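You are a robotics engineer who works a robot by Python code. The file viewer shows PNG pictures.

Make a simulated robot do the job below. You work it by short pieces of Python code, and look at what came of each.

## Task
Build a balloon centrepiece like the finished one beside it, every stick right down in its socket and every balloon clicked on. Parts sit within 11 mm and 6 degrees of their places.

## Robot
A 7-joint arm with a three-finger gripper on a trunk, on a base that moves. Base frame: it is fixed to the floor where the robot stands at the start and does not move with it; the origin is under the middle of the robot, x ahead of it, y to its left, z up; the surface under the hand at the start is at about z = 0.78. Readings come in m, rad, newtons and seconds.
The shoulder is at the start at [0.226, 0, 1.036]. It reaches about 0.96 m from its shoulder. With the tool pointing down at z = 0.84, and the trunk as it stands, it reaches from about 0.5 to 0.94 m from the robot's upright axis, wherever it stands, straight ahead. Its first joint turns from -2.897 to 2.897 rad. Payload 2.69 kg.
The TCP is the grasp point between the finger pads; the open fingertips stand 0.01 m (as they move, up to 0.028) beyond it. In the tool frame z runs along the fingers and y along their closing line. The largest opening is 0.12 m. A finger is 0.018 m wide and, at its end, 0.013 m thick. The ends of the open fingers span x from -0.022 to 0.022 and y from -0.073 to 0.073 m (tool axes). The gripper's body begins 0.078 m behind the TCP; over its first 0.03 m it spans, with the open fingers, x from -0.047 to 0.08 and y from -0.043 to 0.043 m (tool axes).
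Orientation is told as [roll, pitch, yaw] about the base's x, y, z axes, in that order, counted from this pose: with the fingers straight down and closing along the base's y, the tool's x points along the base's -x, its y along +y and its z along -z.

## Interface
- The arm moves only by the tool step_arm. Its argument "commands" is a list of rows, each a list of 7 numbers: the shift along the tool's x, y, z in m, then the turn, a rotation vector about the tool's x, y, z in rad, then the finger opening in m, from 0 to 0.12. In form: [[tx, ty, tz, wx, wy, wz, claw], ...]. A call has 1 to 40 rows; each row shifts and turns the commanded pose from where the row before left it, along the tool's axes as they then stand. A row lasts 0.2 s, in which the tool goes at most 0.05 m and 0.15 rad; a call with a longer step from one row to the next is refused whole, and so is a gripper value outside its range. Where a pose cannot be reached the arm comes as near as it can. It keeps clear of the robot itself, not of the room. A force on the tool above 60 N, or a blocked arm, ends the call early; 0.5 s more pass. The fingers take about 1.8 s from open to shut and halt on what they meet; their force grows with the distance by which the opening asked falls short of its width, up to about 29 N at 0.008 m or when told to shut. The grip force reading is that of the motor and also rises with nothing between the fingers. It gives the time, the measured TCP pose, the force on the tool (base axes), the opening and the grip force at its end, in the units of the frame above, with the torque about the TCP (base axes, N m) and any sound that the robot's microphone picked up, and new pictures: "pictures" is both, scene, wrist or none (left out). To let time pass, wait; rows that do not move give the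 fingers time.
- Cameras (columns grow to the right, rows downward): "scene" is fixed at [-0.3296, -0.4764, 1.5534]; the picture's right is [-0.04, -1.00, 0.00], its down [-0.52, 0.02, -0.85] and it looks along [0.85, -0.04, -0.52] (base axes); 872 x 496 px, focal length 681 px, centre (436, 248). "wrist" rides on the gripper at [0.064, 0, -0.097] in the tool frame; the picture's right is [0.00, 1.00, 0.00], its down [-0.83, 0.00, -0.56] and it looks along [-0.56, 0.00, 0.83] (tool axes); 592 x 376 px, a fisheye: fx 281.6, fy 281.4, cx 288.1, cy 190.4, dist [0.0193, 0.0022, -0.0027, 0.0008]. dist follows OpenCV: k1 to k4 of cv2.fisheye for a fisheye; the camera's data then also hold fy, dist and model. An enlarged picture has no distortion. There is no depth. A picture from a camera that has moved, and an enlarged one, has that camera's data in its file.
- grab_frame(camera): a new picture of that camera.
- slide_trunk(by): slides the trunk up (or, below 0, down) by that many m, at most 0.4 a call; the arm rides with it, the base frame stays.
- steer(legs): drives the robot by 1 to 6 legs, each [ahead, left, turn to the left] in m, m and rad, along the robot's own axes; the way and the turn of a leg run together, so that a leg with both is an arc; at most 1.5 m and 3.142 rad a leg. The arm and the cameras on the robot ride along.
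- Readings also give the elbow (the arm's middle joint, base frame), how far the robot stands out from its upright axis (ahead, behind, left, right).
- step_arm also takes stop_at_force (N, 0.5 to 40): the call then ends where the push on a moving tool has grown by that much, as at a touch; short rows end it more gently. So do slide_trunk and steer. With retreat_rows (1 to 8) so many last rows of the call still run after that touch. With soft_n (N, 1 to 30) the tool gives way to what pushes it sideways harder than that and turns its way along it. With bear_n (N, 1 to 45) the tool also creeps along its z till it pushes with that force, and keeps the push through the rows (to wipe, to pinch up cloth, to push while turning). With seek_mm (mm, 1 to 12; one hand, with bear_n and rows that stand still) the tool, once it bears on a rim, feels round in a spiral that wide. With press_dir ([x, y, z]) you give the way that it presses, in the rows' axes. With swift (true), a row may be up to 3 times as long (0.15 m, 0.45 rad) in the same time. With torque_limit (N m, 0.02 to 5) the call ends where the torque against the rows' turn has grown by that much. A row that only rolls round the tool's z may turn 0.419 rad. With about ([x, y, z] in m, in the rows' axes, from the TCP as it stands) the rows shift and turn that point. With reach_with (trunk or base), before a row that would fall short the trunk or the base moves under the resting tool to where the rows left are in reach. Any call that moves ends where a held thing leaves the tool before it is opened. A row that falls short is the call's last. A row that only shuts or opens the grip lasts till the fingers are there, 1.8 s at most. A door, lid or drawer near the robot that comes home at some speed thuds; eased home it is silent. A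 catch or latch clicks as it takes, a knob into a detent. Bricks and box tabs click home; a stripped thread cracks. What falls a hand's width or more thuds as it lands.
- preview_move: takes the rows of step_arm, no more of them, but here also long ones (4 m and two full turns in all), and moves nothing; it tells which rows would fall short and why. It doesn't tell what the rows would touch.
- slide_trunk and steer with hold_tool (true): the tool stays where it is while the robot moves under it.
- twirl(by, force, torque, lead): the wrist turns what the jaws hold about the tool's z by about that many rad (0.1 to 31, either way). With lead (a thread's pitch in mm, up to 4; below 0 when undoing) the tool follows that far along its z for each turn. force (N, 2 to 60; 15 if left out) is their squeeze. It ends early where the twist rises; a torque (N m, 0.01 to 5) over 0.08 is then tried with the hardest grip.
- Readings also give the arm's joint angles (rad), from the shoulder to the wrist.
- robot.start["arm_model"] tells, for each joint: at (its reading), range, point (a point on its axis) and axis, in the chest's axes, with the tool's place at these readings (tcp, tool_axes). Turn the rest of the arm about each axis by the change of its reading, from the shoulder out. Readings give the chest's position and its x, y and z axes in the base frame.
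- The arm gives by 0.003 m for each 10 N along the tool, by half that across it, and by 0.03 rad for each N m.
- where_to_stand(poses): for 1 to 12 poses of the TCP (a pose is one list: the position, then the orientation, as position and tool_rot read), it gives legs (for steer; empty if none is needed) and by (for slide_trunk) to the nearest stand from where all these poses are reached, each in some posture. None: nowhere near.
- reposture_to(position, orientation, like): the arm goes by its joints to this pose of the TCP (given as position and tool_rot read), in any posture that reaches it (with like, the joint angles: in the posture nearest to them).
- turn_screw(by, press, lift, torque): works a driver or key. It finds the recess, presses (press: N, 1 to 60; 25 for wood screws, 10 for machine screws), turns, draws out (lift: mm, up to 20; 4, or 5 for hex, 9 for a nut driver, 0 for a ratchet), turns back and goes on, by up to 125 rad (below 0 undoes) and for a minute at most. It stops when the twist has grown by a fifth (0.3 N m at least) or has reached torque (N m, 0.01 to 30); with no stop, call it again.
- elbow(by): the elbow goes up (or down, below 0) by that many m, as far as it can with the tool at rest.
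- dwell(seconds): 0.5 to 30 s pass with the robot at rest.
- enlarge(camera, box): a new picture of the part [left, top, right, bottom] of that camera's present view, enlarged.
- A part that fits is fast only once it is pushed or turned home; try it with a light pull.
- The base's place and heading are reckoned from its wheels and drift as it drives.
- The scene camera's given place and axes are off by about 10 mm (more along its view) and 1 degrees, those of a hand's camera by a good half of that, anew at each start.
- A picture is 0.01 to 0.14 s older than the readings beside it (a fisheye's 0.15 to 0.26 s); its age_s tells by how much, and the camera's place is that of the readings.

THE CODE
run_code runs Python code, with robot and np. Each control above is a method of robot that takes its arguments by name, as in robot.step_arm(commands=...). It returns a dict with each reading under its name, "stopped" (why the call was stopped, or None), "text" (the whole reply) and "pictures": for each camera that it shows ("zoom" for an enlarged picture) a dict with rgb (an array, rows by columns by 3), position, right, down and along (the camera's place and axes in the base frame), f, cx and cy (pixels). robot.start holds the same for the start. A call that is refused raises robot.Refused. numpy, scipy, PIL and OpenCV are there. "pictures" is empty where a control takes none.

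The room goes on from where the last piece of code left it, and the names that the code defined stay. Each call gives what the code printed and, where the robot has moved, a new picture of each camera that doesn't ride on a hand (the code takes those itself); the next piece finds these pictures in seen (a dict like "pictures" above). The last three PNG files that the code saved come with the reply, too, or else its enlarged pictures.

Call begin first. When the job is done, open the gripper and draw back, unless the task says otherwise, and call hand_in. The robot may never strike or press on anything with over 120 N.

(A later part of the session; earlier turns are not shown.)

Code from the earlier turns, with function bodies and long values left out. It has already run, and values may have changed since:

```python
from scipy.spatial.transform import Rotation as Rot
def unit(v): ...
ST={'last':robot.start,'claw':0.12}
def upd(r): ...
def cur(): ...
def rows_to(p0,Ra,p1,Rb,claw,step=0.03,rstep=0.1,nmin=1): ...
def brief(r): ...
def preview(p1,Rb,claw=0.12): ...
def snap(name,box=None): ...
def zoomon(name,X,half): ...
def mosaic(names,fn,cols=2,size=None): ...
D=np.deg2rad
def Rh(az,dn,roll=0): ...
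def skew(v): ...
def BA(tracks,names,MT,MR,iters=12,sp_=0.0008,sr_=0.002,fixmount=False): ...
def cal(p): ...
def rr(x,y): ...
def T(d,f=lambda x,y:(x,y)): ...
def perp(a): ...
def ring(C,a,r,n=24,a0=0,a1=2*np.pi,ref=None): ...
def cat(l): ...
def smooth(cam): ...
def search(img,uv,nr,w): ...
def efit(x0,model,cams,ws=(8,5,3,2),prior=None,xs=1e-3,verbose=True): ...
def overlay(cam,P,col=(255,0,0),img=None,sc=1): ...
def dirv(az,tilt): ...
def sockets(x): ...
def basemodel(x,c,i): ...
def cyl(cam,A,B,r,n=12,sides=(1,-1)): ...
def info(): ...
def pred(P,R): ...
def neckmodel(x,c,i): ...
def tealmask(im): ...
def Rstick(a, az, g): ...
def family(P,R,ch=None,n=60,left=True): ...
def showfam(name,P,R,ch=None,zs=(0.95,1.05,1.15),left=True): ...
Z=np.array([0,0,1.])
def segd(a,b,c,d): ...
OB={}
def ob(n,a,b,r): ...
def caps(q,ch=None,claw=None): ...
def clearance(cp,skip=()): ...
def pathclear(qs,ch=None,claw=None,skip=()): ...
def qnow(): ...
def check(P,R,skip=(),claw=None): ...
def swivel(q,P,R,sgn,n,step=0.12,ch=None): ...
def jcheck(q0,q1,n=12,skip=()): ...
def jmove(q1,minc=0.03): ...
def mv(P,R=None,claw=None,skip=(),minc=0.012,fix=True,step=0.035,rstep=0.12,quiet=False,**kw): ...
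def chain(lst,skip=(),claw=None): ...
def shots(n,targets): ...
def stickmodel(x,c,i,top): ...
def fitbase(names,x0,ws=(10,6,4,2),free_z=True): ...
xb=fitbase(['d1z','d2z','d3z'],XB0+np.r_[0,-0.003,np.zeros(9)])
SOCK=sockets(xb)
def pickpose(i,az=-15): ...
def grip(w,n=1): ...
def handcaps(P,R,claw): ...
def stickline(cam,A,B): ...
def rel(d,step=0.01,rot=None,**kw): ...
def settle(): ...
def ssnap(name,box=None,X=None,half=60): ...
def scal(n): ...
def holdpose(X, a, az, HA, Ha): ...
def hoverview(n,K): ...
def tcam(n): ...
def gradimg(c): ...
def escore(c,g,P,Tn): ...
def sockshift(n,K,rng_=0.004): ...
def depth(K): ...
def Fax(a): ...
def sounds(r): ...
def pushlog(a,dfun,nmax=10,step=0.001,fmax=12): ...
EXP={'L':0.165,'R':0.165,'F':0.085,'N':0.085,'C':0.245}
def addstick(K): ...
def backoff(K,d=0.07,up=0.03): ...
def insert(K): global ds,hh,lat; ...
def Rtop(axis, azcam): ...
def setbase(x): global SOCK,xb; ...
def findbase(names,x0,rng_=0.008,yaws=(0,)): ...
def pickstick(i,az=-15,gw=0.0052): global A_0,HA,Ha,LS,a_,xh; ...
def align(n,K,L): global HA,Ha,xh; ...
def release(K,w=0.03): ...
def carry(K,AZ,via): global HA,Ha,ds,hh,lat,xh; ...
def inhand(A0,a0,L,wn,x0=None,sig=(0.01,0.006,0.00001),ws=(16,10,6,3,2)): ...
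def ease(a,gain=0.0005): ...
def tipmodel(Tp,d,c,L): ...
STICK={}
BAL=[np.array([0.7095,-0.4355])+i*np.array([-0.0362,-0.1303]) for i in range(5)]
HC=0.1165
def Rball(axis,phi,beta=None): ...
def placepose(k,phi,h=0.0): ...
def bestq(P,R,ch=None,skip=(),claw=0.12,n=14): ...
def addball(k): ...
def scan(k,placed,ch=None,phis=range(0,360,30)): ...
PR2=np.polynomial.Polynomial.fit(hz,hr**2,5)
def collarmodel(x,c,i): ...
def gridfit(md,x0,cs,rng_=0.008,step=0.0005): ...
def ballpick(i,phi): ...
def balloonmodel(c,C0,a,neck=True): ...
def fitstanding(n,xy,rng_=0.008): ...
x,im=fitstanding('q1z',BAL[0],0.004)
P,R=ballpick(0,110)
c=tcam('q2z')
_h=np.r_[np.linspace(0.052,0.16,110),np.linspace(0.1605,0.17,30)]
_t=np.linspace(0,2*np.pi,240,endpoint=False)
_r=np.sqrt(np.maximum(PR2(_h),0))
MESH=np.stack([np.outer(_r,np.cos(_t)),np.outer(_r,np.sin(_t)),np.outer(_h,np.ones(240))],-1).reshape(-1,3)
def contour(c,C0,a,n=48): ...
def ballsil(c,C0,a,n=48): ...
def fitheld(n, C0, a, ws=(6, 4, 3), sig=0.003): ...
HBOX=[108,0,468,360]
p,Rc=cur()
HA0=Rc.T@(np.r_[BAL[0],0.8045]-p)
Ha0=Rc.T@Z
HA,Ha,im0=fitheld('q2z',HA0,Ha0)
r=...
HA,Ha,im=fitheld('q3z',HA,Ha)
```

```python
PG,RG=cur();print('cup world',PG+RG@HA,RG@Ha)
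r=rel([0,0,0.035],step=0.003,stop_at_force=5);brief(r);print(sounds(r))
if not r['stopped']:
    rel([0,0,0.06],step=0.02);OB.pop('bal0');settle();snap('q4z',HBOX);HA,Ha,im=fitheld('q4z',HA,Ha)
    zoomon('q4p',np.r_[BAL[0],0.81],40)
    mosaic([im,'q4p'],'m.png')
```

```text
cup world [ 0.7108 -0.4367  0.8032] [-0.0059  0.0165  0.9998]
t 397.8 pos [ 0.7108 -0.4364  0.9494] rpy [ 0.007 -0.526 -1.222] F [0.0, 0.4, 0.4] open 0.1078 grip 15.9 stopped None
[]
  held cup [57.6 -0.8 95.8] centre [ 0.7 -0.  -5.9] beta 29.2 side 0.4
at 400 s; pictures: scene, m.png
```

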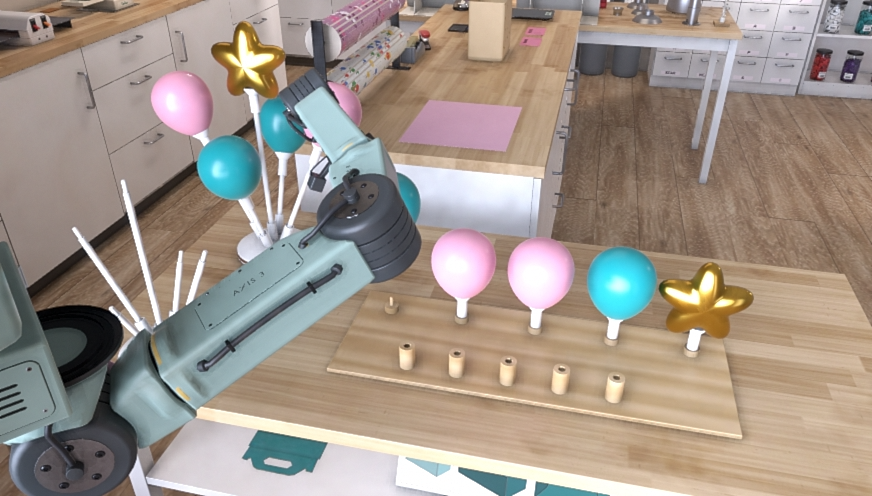

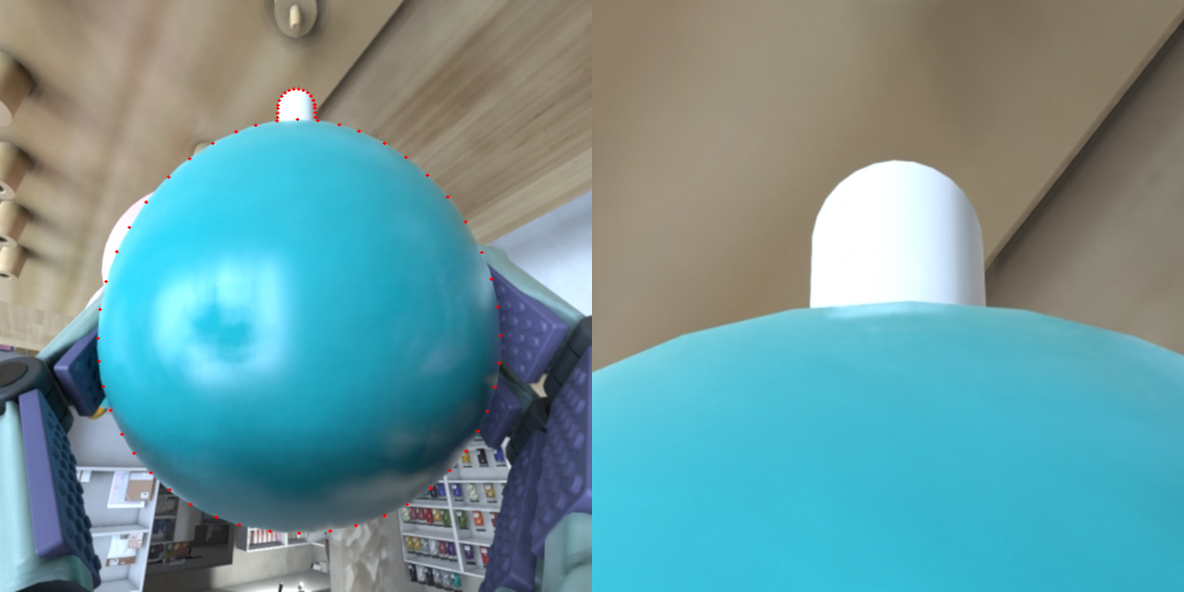

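```python
HELD={'on':True,'r':0.054,'hc':HC}
_hc2=handcaps
def handcaps(P,R,claw):
    c=_hc2(P,R,claw)
    if HELD['on']:
        C=P+R@HA;A=R@Ha;c['held']=(C+HELD['hc']*A,C+HELD['hc']*A,HELD['r']);c['heldlow']=(C+0.08*A,C+0.08*A,0.03);c['neck']=(C+0.006*A,C+0.05*A,0.009)
    return c
ob('mbalN',[0.8315,-0.146,1.031],None,0.054)
def heldpose(X,axis,phi):
    Rn=Rball(axis,phi);an=Rn.T@unit(axis);v=np.cross(Ha,an);Rr=Rn@Rot.from_rotvec(v/max(np.linalg.norm(v),1e-12)*np.arcsin(np.linalg.norm(v))).as_matrix()
    return np.array(X)-Rr@HA,Rr
K='F';Tp,d=STICK[K];M,a=SOCK[K];PHI=160;ah=dirv(xb[3],D(23))
PL=[heldpose([0.69,-0.36,1.0],Z,125),heldpose([0.685,-0.20,1.04],dirv(xb[3],D(8)),150),heldpose(Tp+[0.003,-0.015,0.085],dirv(xb[3],D(15)),PHI),heldpose(Tp+[0.0,0,0.04],dirv(xb[3],D(20)),PHI),heldpose(Tp+0.012*unit(ah+Z),ah,PHI),heldpose(Tp+0.005*ah,ah,PHI),heldpose(M+EXP[K]*a,a,PHI)]
chain(PL,skip=('stF',))
```

```text
[ 0.692 -0.363  1.112] True [ 0.27  2.09 -1.29  1.63 -1.54  1.7  -1.75] q1max 0.27 elb [ 0.31 -0.42  1.22] (0.077, 'held', 'bal1')
[ 0.703 -0.207  1.15 ] True [ 0.03  2.13 -1.2   1.55 -1.36  1.78 -1.97] q1max 0.25 elb [ 0.37 -0.37  1.24] (0.081, 'fc', 'mbalN')
[ 0.717 -0.106  1.132] True [-0.21  2.1  -1.27  1.45 -1.28  1.8  -2.  ] q1max -0.01 elb [ 0.42 -0.32  1.23] (0.055, 'held', 'mbalN')
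[ 0.723 -0.094  1.084] True [-0.25  2.03 -1.33  1.46 -1.27  1.78 -1.97] q1max -0.23 elb [ 0.44 -0.32  1.21] (0.027, 'held', 'mbalN')
[ 0.73  -0.096  1.053] True [-0.26  1.99 -1.36  1.44 -1.28  1.77 -1.99] q1max -0.26 elb [ 0.45 -0.32  1.19] (0.009, 'held', 'mbalN')
[ 0.73  -0.096  1.046] True [-0.26  1.98 -1.37  1.46 -1.28  1.76 -1.98] q1max -0.26 elb [ 0.45 -0.32  1.19] (0.008, 'held', 'mbalN')
[ 0.719 -0.092  1.024] True [-0.24  1.95 -1.38  1.53 -1.28  1.73 -1.94] q1max -0.24 elb [ 0.45 -0.33  1.18] (0.012, 'held', 'mbalN')
at 400 s; pictures: none, as the robot has not moved
```

```python
for P,R in PL[:3]: mv(P,R,fix=False,quiet=True,step=0.03)
mv(*PL[3],step=0.015)
def ballview(n,K,box=[208,0,368,160]):
    global HA,Ha
    snap(n+'h',HBOX);HA,Ha,im0=fitheld(n+'h',HA,Ha,ws=(4,3));snap(n,box);p,Rc=cur();Tp,d=STICK[K];C=p+Rc@HA;A=Rc@Ha
    ssnap(n+'S',X=Tp+0.005*d,half=42);ims=[im0]
    for c in (tcam(n),scal(n+'S')):
        im=overlay(c,np.vstack([tipmodel(Tp,d,c,EXP[K]+0.02)[0],Tp]),(0,160,0))
        ims.append(overlay(c,np.vstack([ring(C,A,0.0088,16)[0],cyl(c,C,C+0.03*A,0.0088,6)[0]]),img=im))
    ims[2]=ims[2][:,140:732];mosaic(ims,'m.png',cols=3)
    e=C-Tp;print('  cup over tip %.1f lateral'%(e@d*1000),np.round((e-d*(e@d))*1000,1),'angle %.1f'%np.rad2deg(np.arccos(min(1,A@d))))
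ballview('u0',K)
```

```text
at [ 0.7235 -0.0932  1.0836] err mm [ 0.5  0.5 -0.4] mrad [-2.  5. -6.] q [-0.26  2.   -1.3   1.45 -1.31  1.81 -1.96] elb [ 0.44 -0.32  1.19] F [-1.0, -0.1, 0.2] cl (0.026, 'held', 'mbalN')
  held cup [57.6 -0.7 95.7] centre [ 0.8  0.  -6. ] beta 29.2 side 0.4
  cup over tip 35.8 lateral [-14.5   5.9   7.6] angle 5.5
at 407 s; pictures: scene, m.png
```

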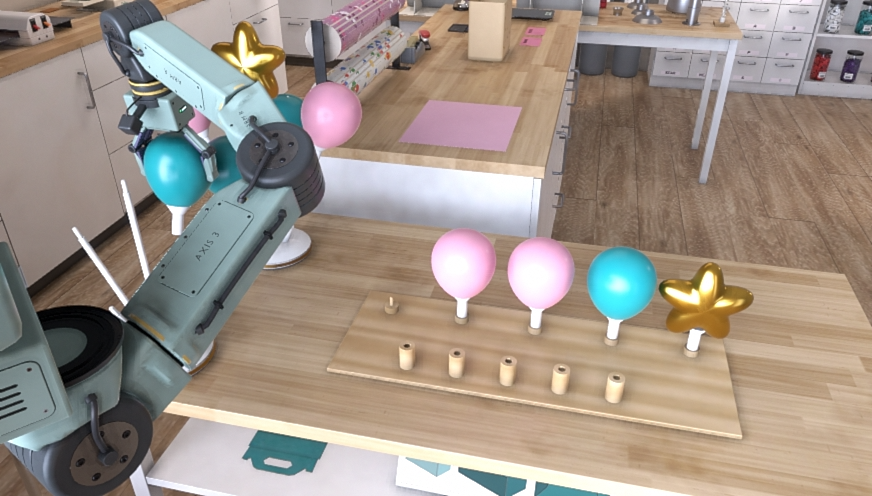

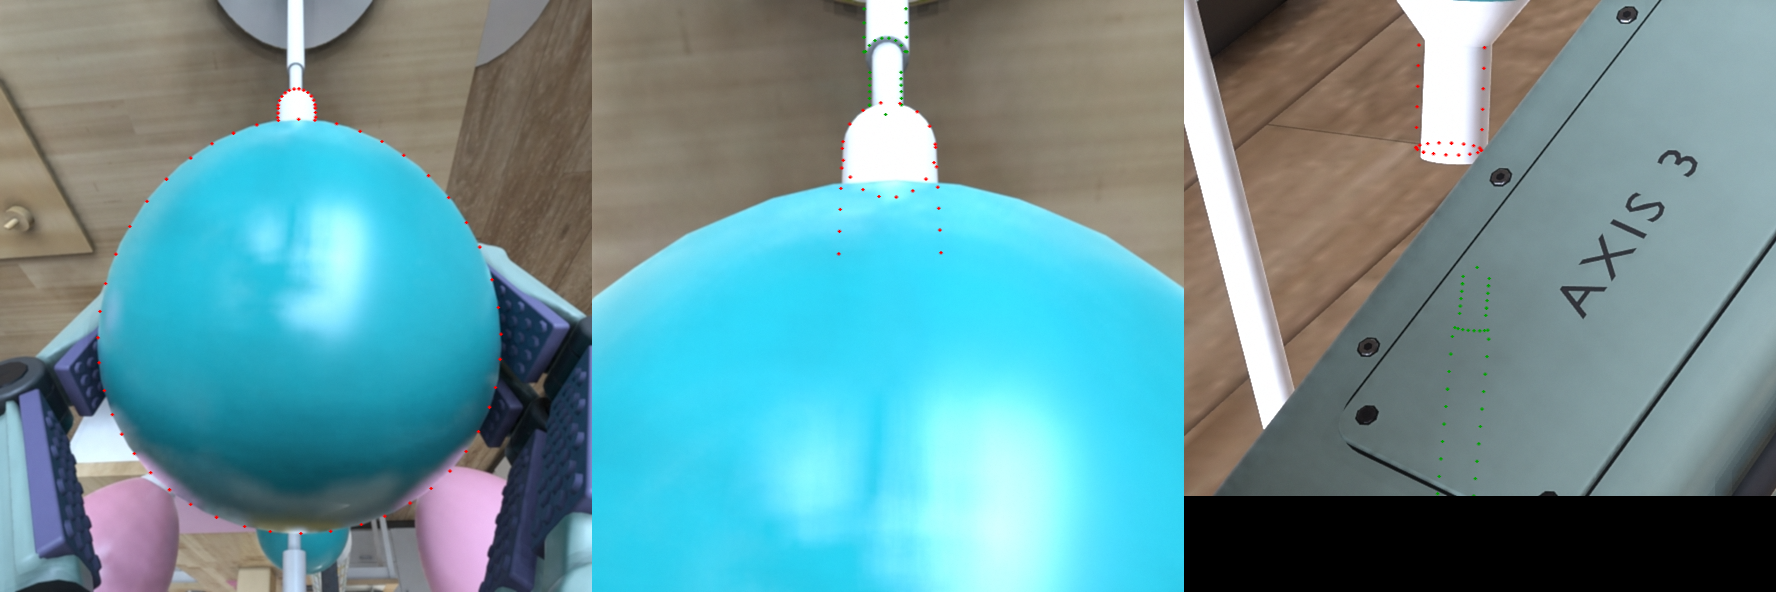

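```python
def stickshift(n,K,rng_=0.004):
    c=tcam(n);Tp,d=STICK[K];b1,b2=perp(d)
    def md(x,c,i):
        T_=Tp+x[0]*b1+x[1]*b2;v=c['position']-T_
        return cat([cyl(c,T_-0.013*d,T_-0.019*d,0.0036,4),cyl(c,T_-0.022*d,T_-0.045*d,0.005,8),ring(T_-0.02*d,d,0.0048,14,-1.5,1.5,v),ring(T_-0.02*d,d,0.0036,8,-1.3,1.3,v)])
    g=gradimg(c);P,Tn=md([0,0],c,0);gr=np.arange(-rng_,rng_+1e-9,0.0002)
    best=max((escore(c,g,P+dx*b1+dy*b2,Tn),dx,dy) for dx in gr for dy in gr)
    x=efit(best[1:],md,[c],ws=(2,),verbose=False);return x[0]*b1+x[1]*b2,overlay(c,md(x,c,0)[0],(0,160,0))
def ballalign(n,K,scene=True):
    global HA,Ha
    snap(n+'h',HBOX);HA,Ha,im0=fitheld(n+'h',HA,Ha,ws=(4,3));snap(n,[228,0,348,60]);p,Rc=cur();Tp,d=STICK[K];C=p+Rc@HA;A=Rc@Ha
    sh,im=stickshift(n,K);c=tcam(n);im=overlay(c,np.vstack([ring(C,A,0.0088,16)[0],C]),img=im)
    ssnap(n+'S',X=Tp+0.005*d,half=42);c=scal(n+'S')
    im2=overlay(c,np.vstack([ring(C,A,0.0088,16)[0],cyl(c,C,C+0.03*A,0.0088,6)[0]]),img=overlay(c,np.vstack([tipmodel(Tp+sh,d,c,EXP[K]+0.02)[0],Tp+sh]),(0,160,0)))
    mosaic([im0,im,im2[:,140:732]],'m.png',cols=3)
    e=C-Tp-sh;lat=e-d*(e@d);print('  stick shift',np.round(sh*1000,1),'cup over tip %.1f lateral'%(e@d*1000),np.round(lat*1000,1),'angle %.1f'%np.rad2deg(np.arccos(min(1,A@d))))
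    return sh,lat,e@d
sh,lat,hh=ballalign('u0',K)
mv(*PL[4],step=0.006,fix=False,skip=('stF',),minc=0.004);mv(*heldpose(Tp+0.006*ah,ah,PHI),step=0.004,skip=('stF',),minc=0.004)
sh,lat,hh=ballalign('u1',K)
```

```text
held cup [57.6 -0.7 95.8] centre [ 0.8  0.  -5.9] beta 29.2 side 0.4
  stick shift [ 0.7  0.3 -0.2] cup over tip 35.8 lateral [-15.2   5.5   7.8] angle 5.6
at [ 0.7317 -0.0967  1.0526] err mm [ 1.4 -0.4 -0.9] mrad [-2. -5.  9.] q [-0.27  1.95 -1.33  1.44 -1.31  1.79 -1.99] elb [ 0.45 -0.32  1.18] F [0.7, -0.1, -0.4] cl (0.007, 'held', 'mbalN')
at [ 0.7298 -0.0953  1.0479] err mm [-0.5  1.   0.7] mrad [-1.  6. -0.] q [-0.27  1.95 -1.34  1.45 -1.31  1.79 -1.97] elb [ 0.45 -0.32  1.18] F [0.1, -0.1, 0.7] cl (0.009, 'held', 'mbalN')
  held cup [57.6 -0.7 95.7] centre [ 0.8  0.  -6. ] beta 29.2 side 0.3
  stick shift [ 0.8  0.6 -0.3] cup over tip 6.3 lateral [-2.3  0.5  1.1] angle 2.4
at 409 s; pictures: scene, m.png
```

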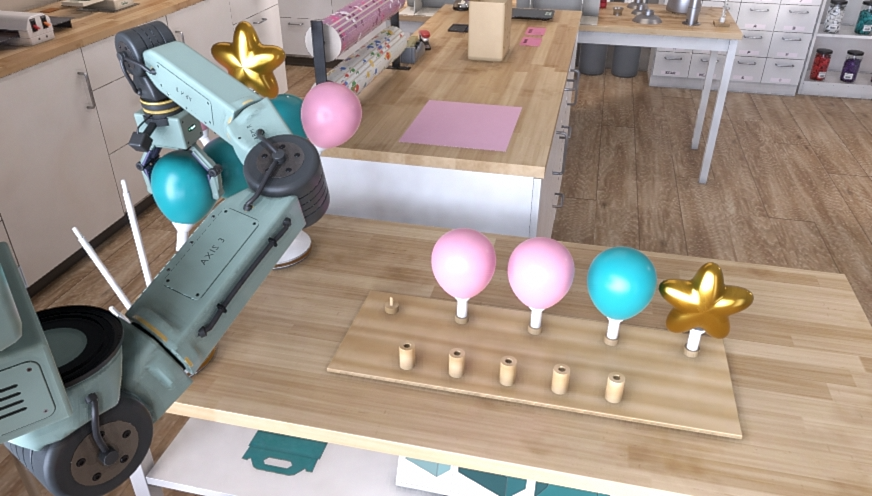

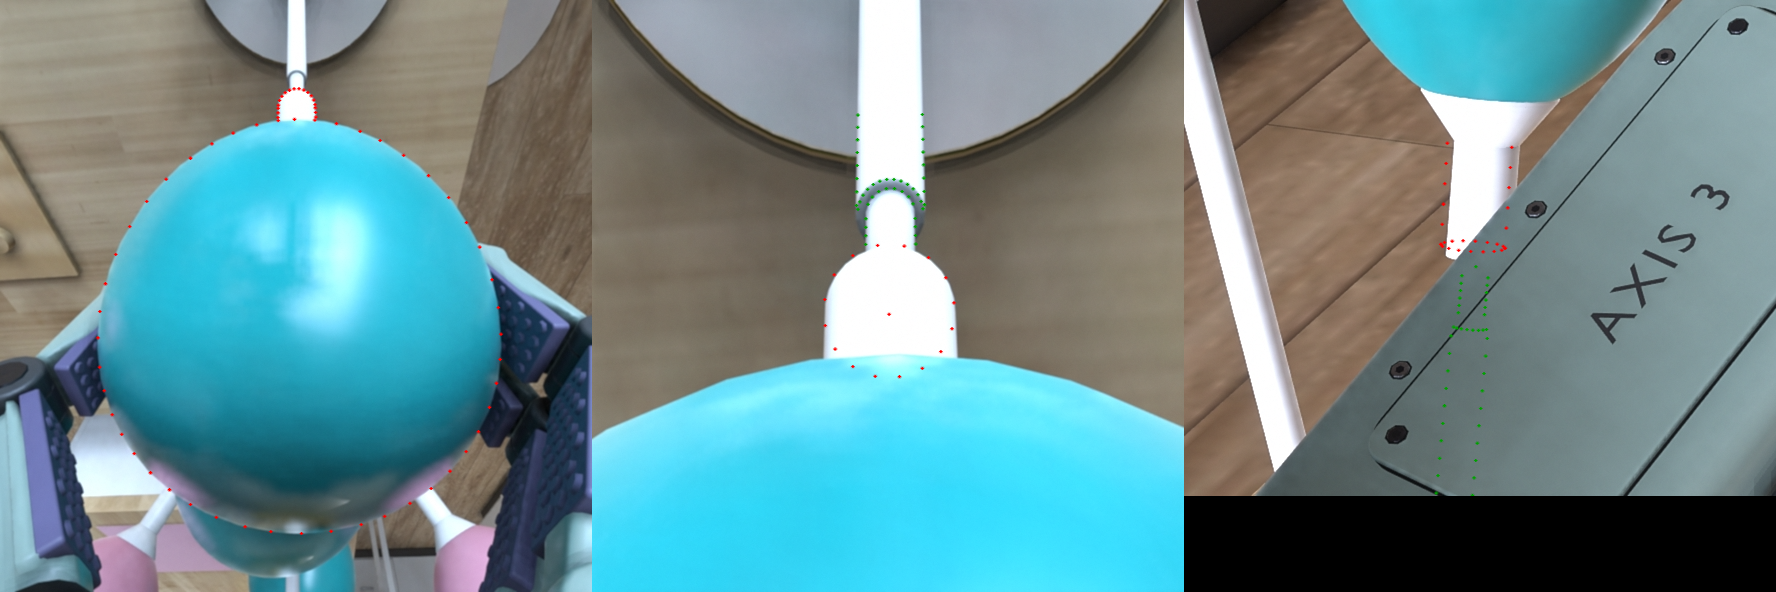

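```python
def cupdepth(K):
    Tp,d=STICK[K];p,Rc=cur();return -((p+Rc@HA-Tp-sh)@d)
rel(-0.72*lat,step=0.002);settle();sh,lat,hh=ballalign('u2',K)
r=rel(-(hh+0.008)*d,step=0.0015,stop_at_force=2.5);print(r['stopped'],sounds(r));settle();print('depth %.1f'%(cupdepth(K)*1000),Fax(d))
ballview('u3',K,[228,0,348,60])
```

```text
held cup [57.7 -0.7 95.7] centre [ 0.8  0.  -6. ] beta 29.3 side 0.3
  stick shift [ 1.4  1.3 -0.4] cup over tip 6.4 lateral [-0.8  0.4  0.4] angle 2.4
stopped in row 4: the force on the tool changed by as much as was asked; the commanded pose now lies on the row's line, as far along as the tool got []
depth -4.6 Fax 0.2 Flat [-0.7  1.   0.5] Tq [0.02 0.02 0.01]
  held cup [57.7 -0.7 95.7] centre [ 0.8  0.  -6. ] beta 29.3 side 0.3
  cup over tip 4.6 lateral [ 0.3 -0.3 -0.2] angle 2.4
at 412 s; pictures: scene, m.png
```

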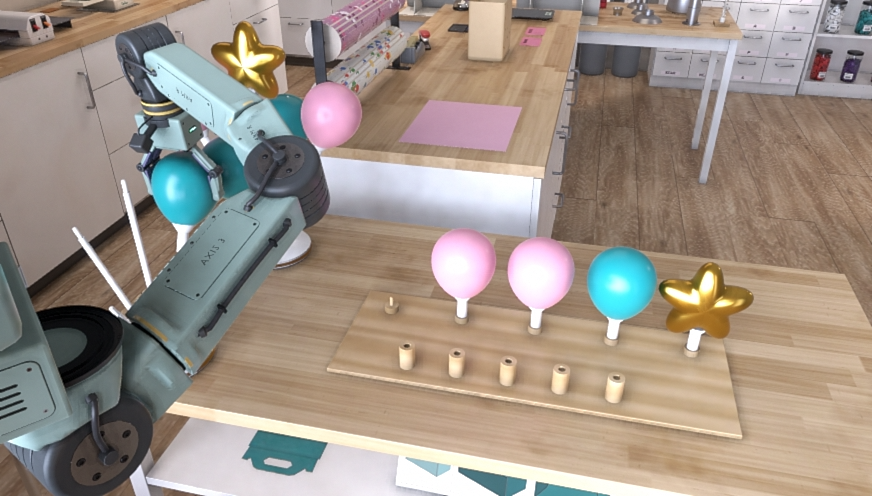

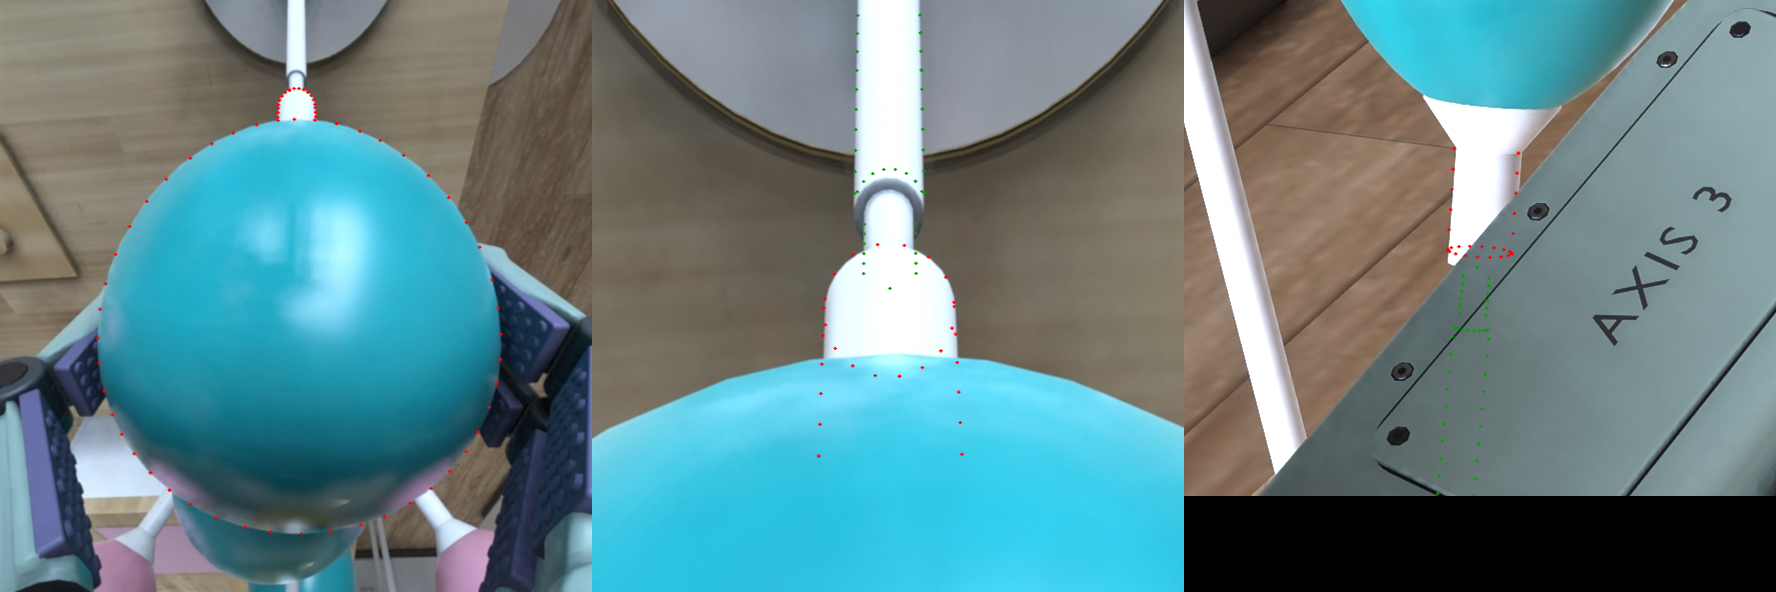

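```python
inw=-unit(np.r_[d[:2],0]-d*(np.r_[d[:2],0]@d))
rel(0.0015*d+0.0013*inw,step=0.002);settle();sh,lat,hh=ballalign('u2',K)
r=rel(-(hh+0.004)*d,step=0.001,stop_at_force=3.5);print(r['stopped'],sounds(r),r['force']);settle();print('depth %.1f'%(cupdepth(K)*1000),Fax(d))
ballview('u3',K,[228,0,348,60])
```

```text
held cup [57.8 -0.7 95.6] centre [ 0.8  0.  -6. ] beta 29.3 side 0.3
  stick shift [ 1.  -1.1 -0.7] cup over tip 6.5 lateral [-2.8  0.7  1.4] angle 2.4
None [] [-0.9, 0.2, 0.1]
depth 4.9 Fax -0.4 Flat [-0.3  0.6  0.3] Tq [0.   0.02 0.02]
  held cup [57.9 -0.7 95.5] centre [ 0.7  0.  -6. ] beta 29.4 side 0.3
  cup over tip -4.9 lateral [-1.4  1.2  0.9] angle 2.3
at 416 s; pictures: scene, m.png
```

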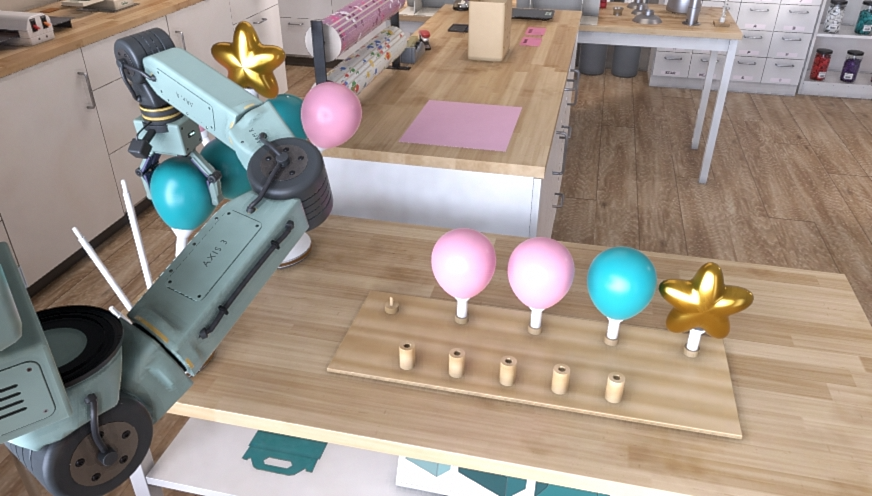

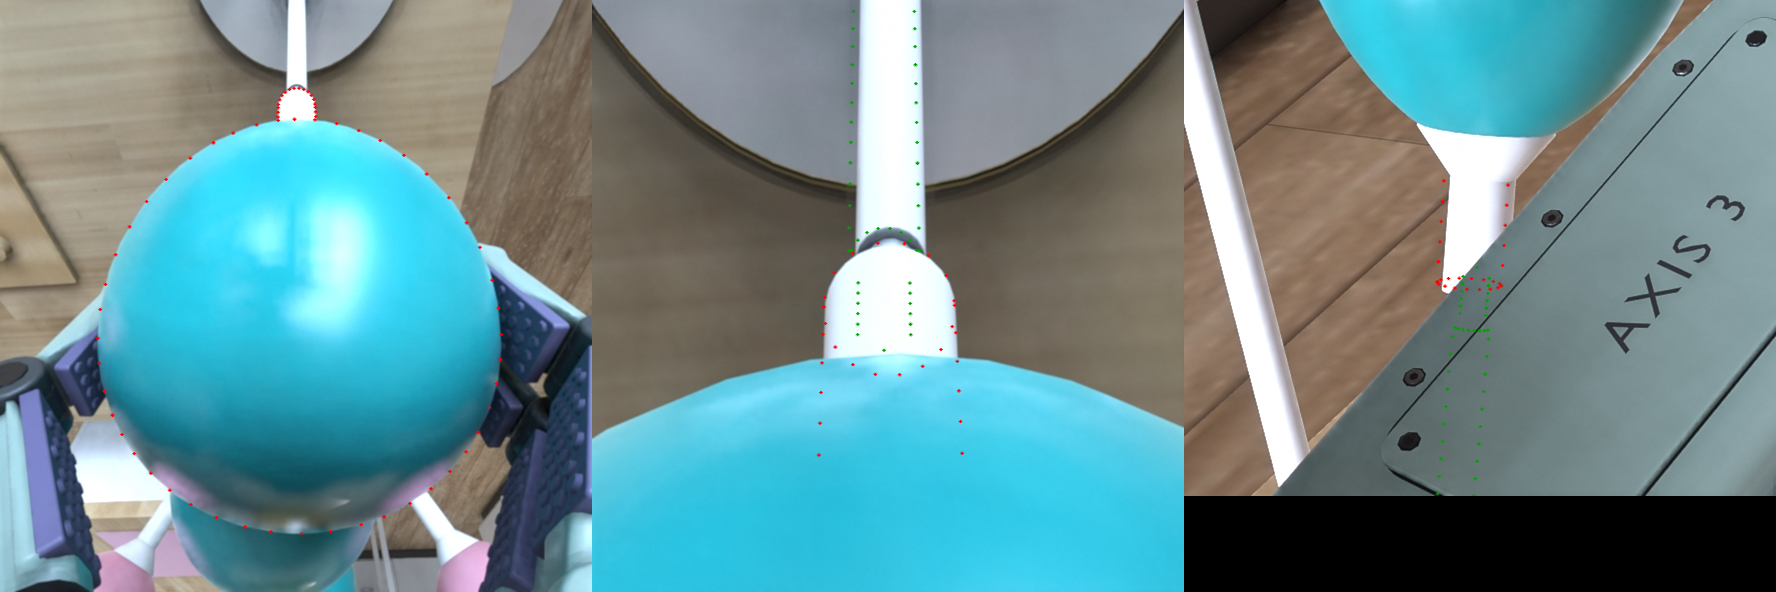

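```python
r=rel(0.0018*inw-0.006*a,step=0.001,stop_at_force=4);print(r['stopped'],sounds(r));settle();print('depth %.1f'%(cupdepth(K)*1000),Fax(a))
def pushclick(a,dfun,nmax=14,step=0.001,fmax=14):
    for i in range(nmax):
        p,Rc=cur();row=rows_to(p,Rc,p-step*a,Rc,ST['claw'],0.01)
        r=upd(robot.step_arm(commands=row+[[0,0,0,0,0,0,ST['claw']]]*3))
        print('  depth %.1f'%(dfun()*1000),Fax(a),r['opening'],r['grip_force'],sounds(r),r['stopped'] or '')
        if sounds(r): print(r['text']);return True
        if np.array(r['force'])@a>fmax or r['stopped']: return False
pushclick(a,lambda:cupdepth(K),fmax=9)
ballview('u3',K,[228,0,348,60])
```

```text
None []
depth 9.5 Fax -1.0 Flat [ 0.5  0.3 -0.2] Tq [ 0.01 -0.01 -0.01]
  depth 10.2 Fax -0.8 Flat [-0.3  0.4  0.2] Tq [-0.01  0.01  0.02] 0.1078 16.0 [] 
  depth 11.7 Fax 0.1 Flat [-0.6  1.   0.4] Tq [0.05 0.   0.02] 0.1078 15.9 [] 
  depth 12.2 Fax 0.5 Flat [-0.9  0.9  0.5] Tq [ 0.    0.07 -0.01] 0.1078 16.2 [] 
  depth 14.9 Fax 0.3 Flat [ 0.2 -0.8 -0.2] Tq [-0.01 -0.01  0.  ] 0.1078 16.0 [] 
  depth 14.8 Fax 2.5 Flat [0.  0.2 0. ] Tq [ 0.09  0.11 -0.03] 0.1078 15.6 ['heard: snap'] 
time: 423.0
position: [0.7197, -0.0925, 1.0295]
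tool_rot: [0.003, -0.1, -0.349]
force: [1.0, -0.1, 2.3]
mean force: [0.77, 0.41, 2.81]
wrist_torque: [0.09, 0.11, -0.03]
opening: 0.1078
grip_force: 15.6
joint angles: [-0.244, 1.925, -1.344, 1.522, -1.314, 1.765, -1.934]
elbow: [0.4506, -0.3311, 1.1699]
joints allow a turn about the tool's z of: [4.887, -1.047]
trunk travel left (down, up): [-0.614, -0.001]
robot x, y, heading: [0.0485, 0.0504, -0.97]
stands out: [0.612, 0.306, 0.542, 0.306]
chest position: [0.1214, -0.0513, 1.0363]
chest axes: [[0.5646, -0.8254, 0.0001], [0.8254, 0.5646, 0.0001], [-0.0001, 0.0, 1.0]]
heard: snap
  held cup [58.1 -0.6 95.3] centre [ 0.7  0.  -6. ] beta 29.5 side 0.3
  cup over tip -14.8 lateral [-3.6  1.5  1.9] angle 2.0
at 423 s; pictures: scene, m.png
```

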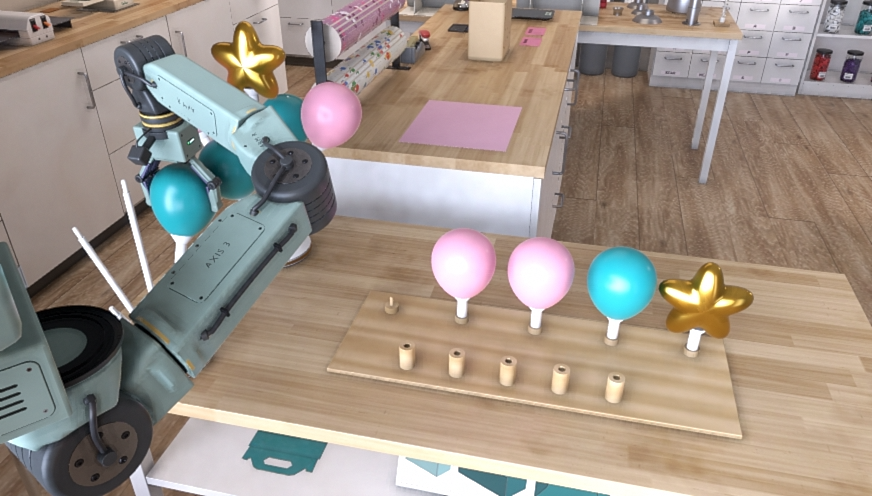

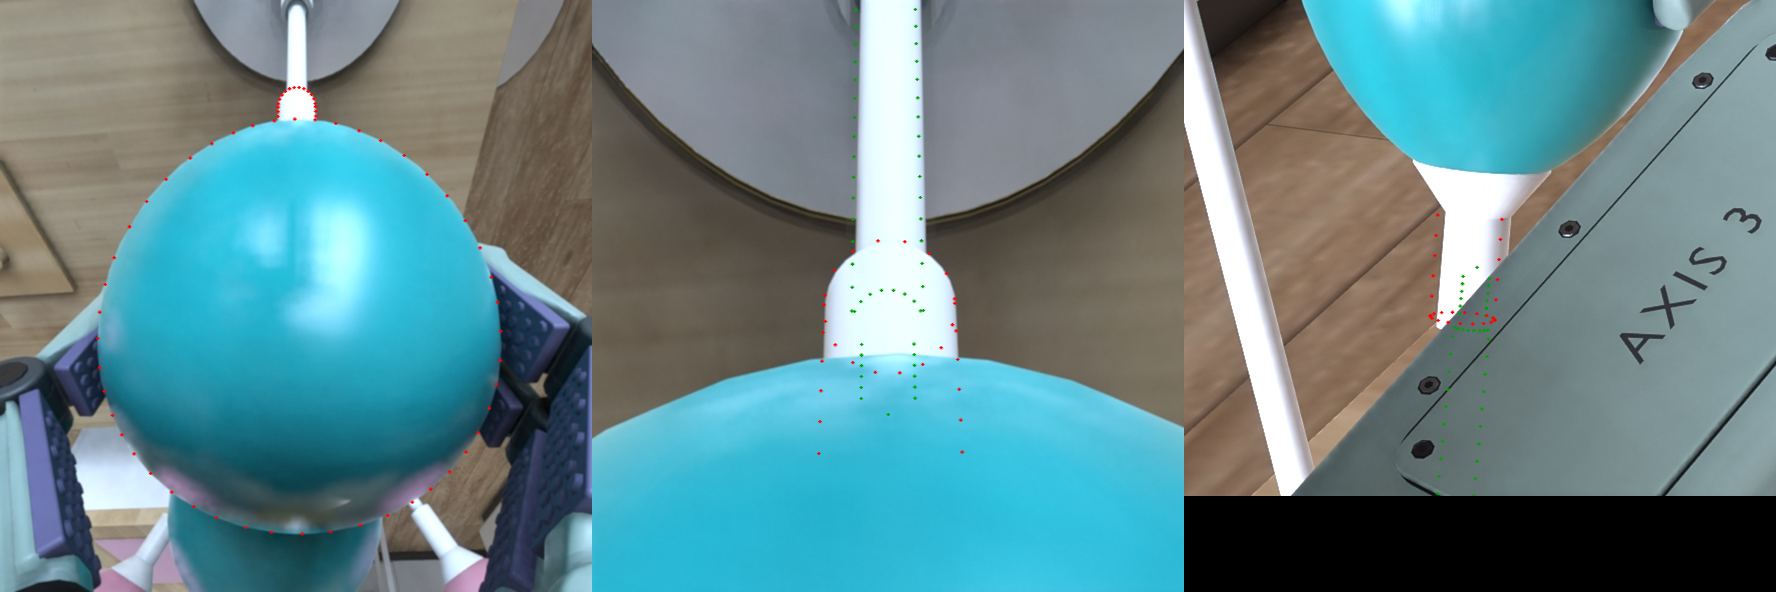

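```python
pushclick(a,lambda:cupdepth(K),nmax=4,fmax=6)
D0=cupdepth(K)
r=rel(0.017*a,step=0.002,stop_at_force=14);settle();print('lifted %.1f'%((D0-cupdepth(K))*1000),Fax(a),sounds(r),r['stopped'])
ballview('u4',K,[228,0,348,60]);import shutil;shutil.copy('m.png','w.png')
r=rel(-(D0-cupdepth(K)-0.002)*a,step=0.002,stop_at_force=5);settle();print('depth %.1f'%(cupdepth(K)*1000),Fax(a),sounds(r),r['stopped'])
pushclick(a,lambda:cupdepth(K),nmax=7,fmax=4)
```

```text
depth 14.9 Fax 4.3 Flat [-0.9  0.7  0.5] Tq [ 0.06  0.13 -0.02] 0.1078 16.0 [] 
  depth 14.8 Fax 9.6 Flat [ 0.1  0.2 -0. ] Tq [ 0.06  0.01 -0.03] 0.1078 15.5 [] 
lifted 13.5 Fax -0.1 Flat [ 0.6  0.5 -0.2] Tq [ 0.06  0.02 -0.04] [] None
  held cup [58.9 -0.6 94.8] centre [ 0.7  0.  -6.1] beta 30.0 side 0.3
  cup over tip -1.3 lateral [-3.1  1.5  1.6] angle 1.7
depth 12.5 Fax 0.5 Flat [-0.3  1.4  0.3] Tq [ 0.14  0.08 -0.04] [] None
  depth 13.2 Fax -0.3 Flat [-0.6  0.6  0.3] Tq [0.07 0.1  0.  ] 0.1078 15.8 [] 
  depth 13.8 Fax 0.3 Flat [-0.9  0.6  0.5] Tq [0.03 0.01 0.01] 0.1078 16.2 [] 
  depth 13.9 Fax 3.4 Flat [0.1 1.  0.1] Tq [0.08 0.05 0.  ] 0.1078 15.5 [] 
  depth 14.1 Fax 4.7 Flat [-0.1  0.7  0.1] Tq [0.05 0.06 0.  ] 0.1078 15.8 []
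at 433 s; pictures: scene, m.png, w.png
```

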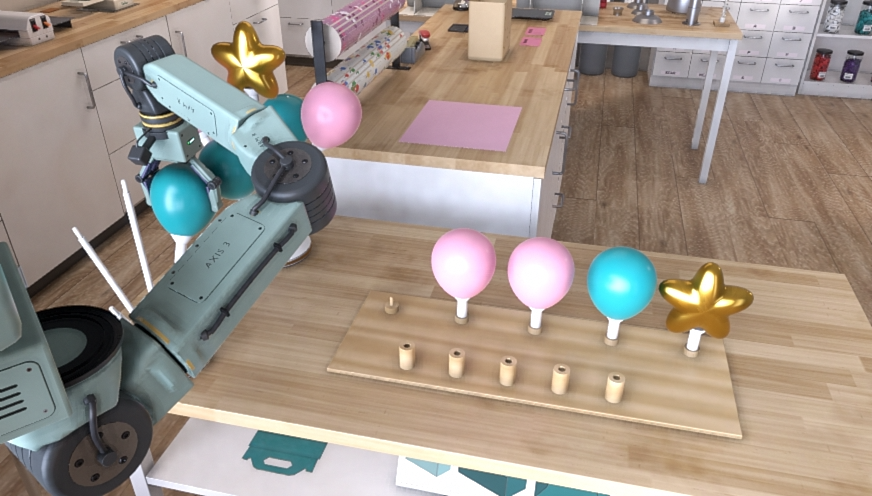

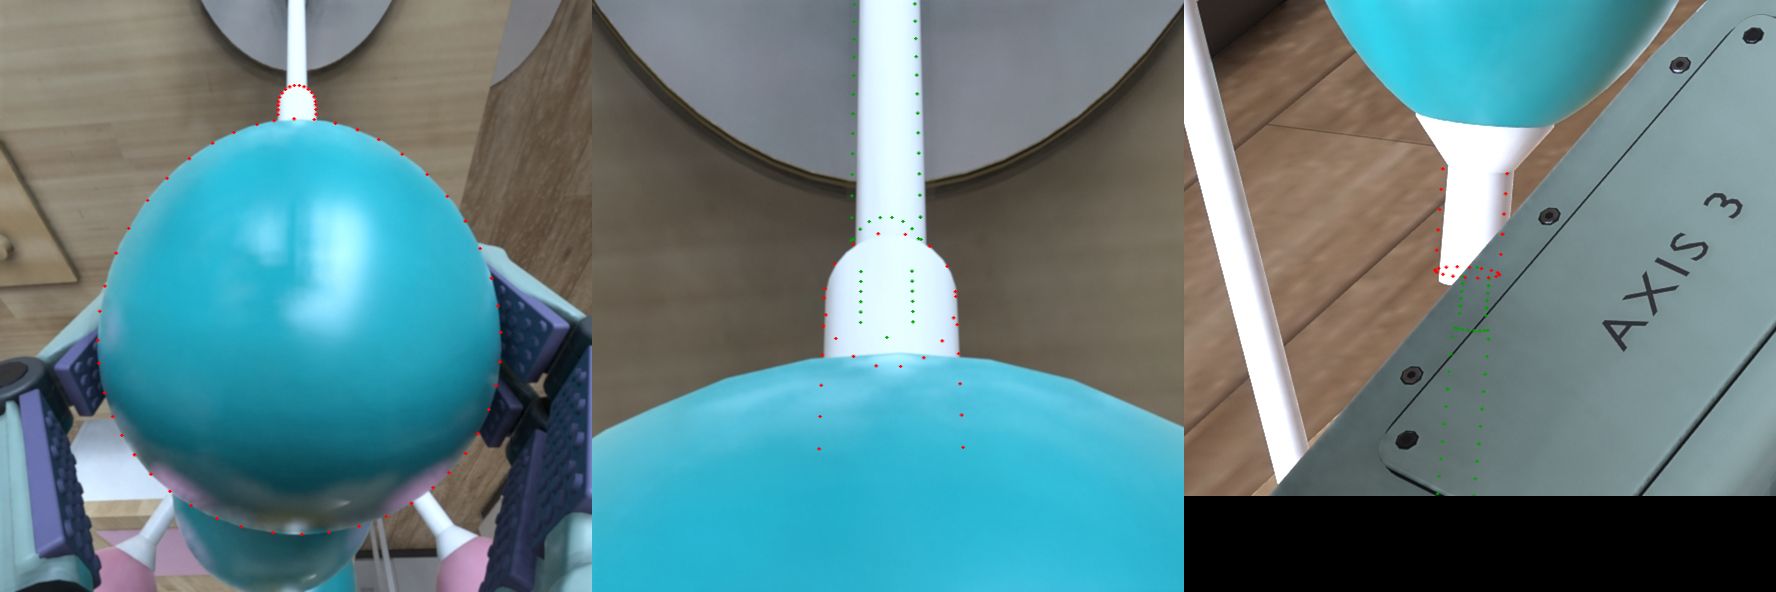

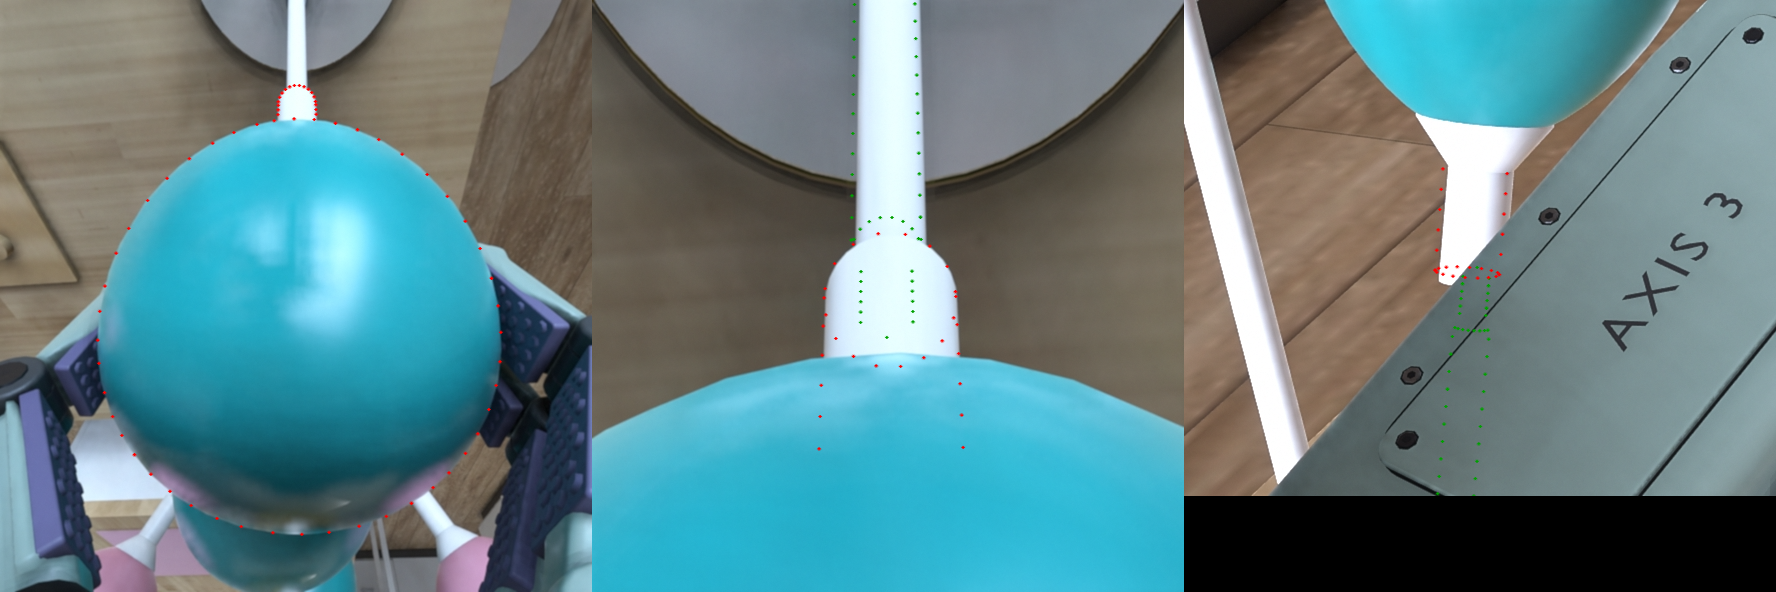

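```python
def releaseball(K,back=0.085):
    M,a=SOCK[K];F=np.array(ST['last']['force'])@a
    rel(max(0.0005,F*0.0003)*a,step=0.002);grip(0.112,2);grip(0.12,2);HELD['on']=False;settle();addball(K)
    p,Rc=cur();t=preview(p-back*Rc[:,2],Rc);print(t)
    r=rel(-back*Rc[:,2],step=0.006,stop_at_force=3);brief(r);settle();info()
releaseball('F')
snap('r1');snap('r1z',HBOX);mosaic(['r1','r1z'],'m.png')
```

```text
opening 0.112 grip 0.2 F [0.2, 0.4, -0.2] None
opening 0.1199 grip 0.0 F [0.8, -0.5, 0.1] None
every row is in reach
t 440.0 pos [ 0.7108 -0.0888  1.1135] rpy [ 0.001 -0.103 -0.35 ] F [0.0, 0.3, -0.4] open 0.1199 grip 0.1 stopped None
elbow [0.444, -0.3091, 1.2078] q [-0.286, 2.04, -1.269, 1.377, -1.239, 1.885, -1.981]
at 441 s; pictures: scene, m.png
```

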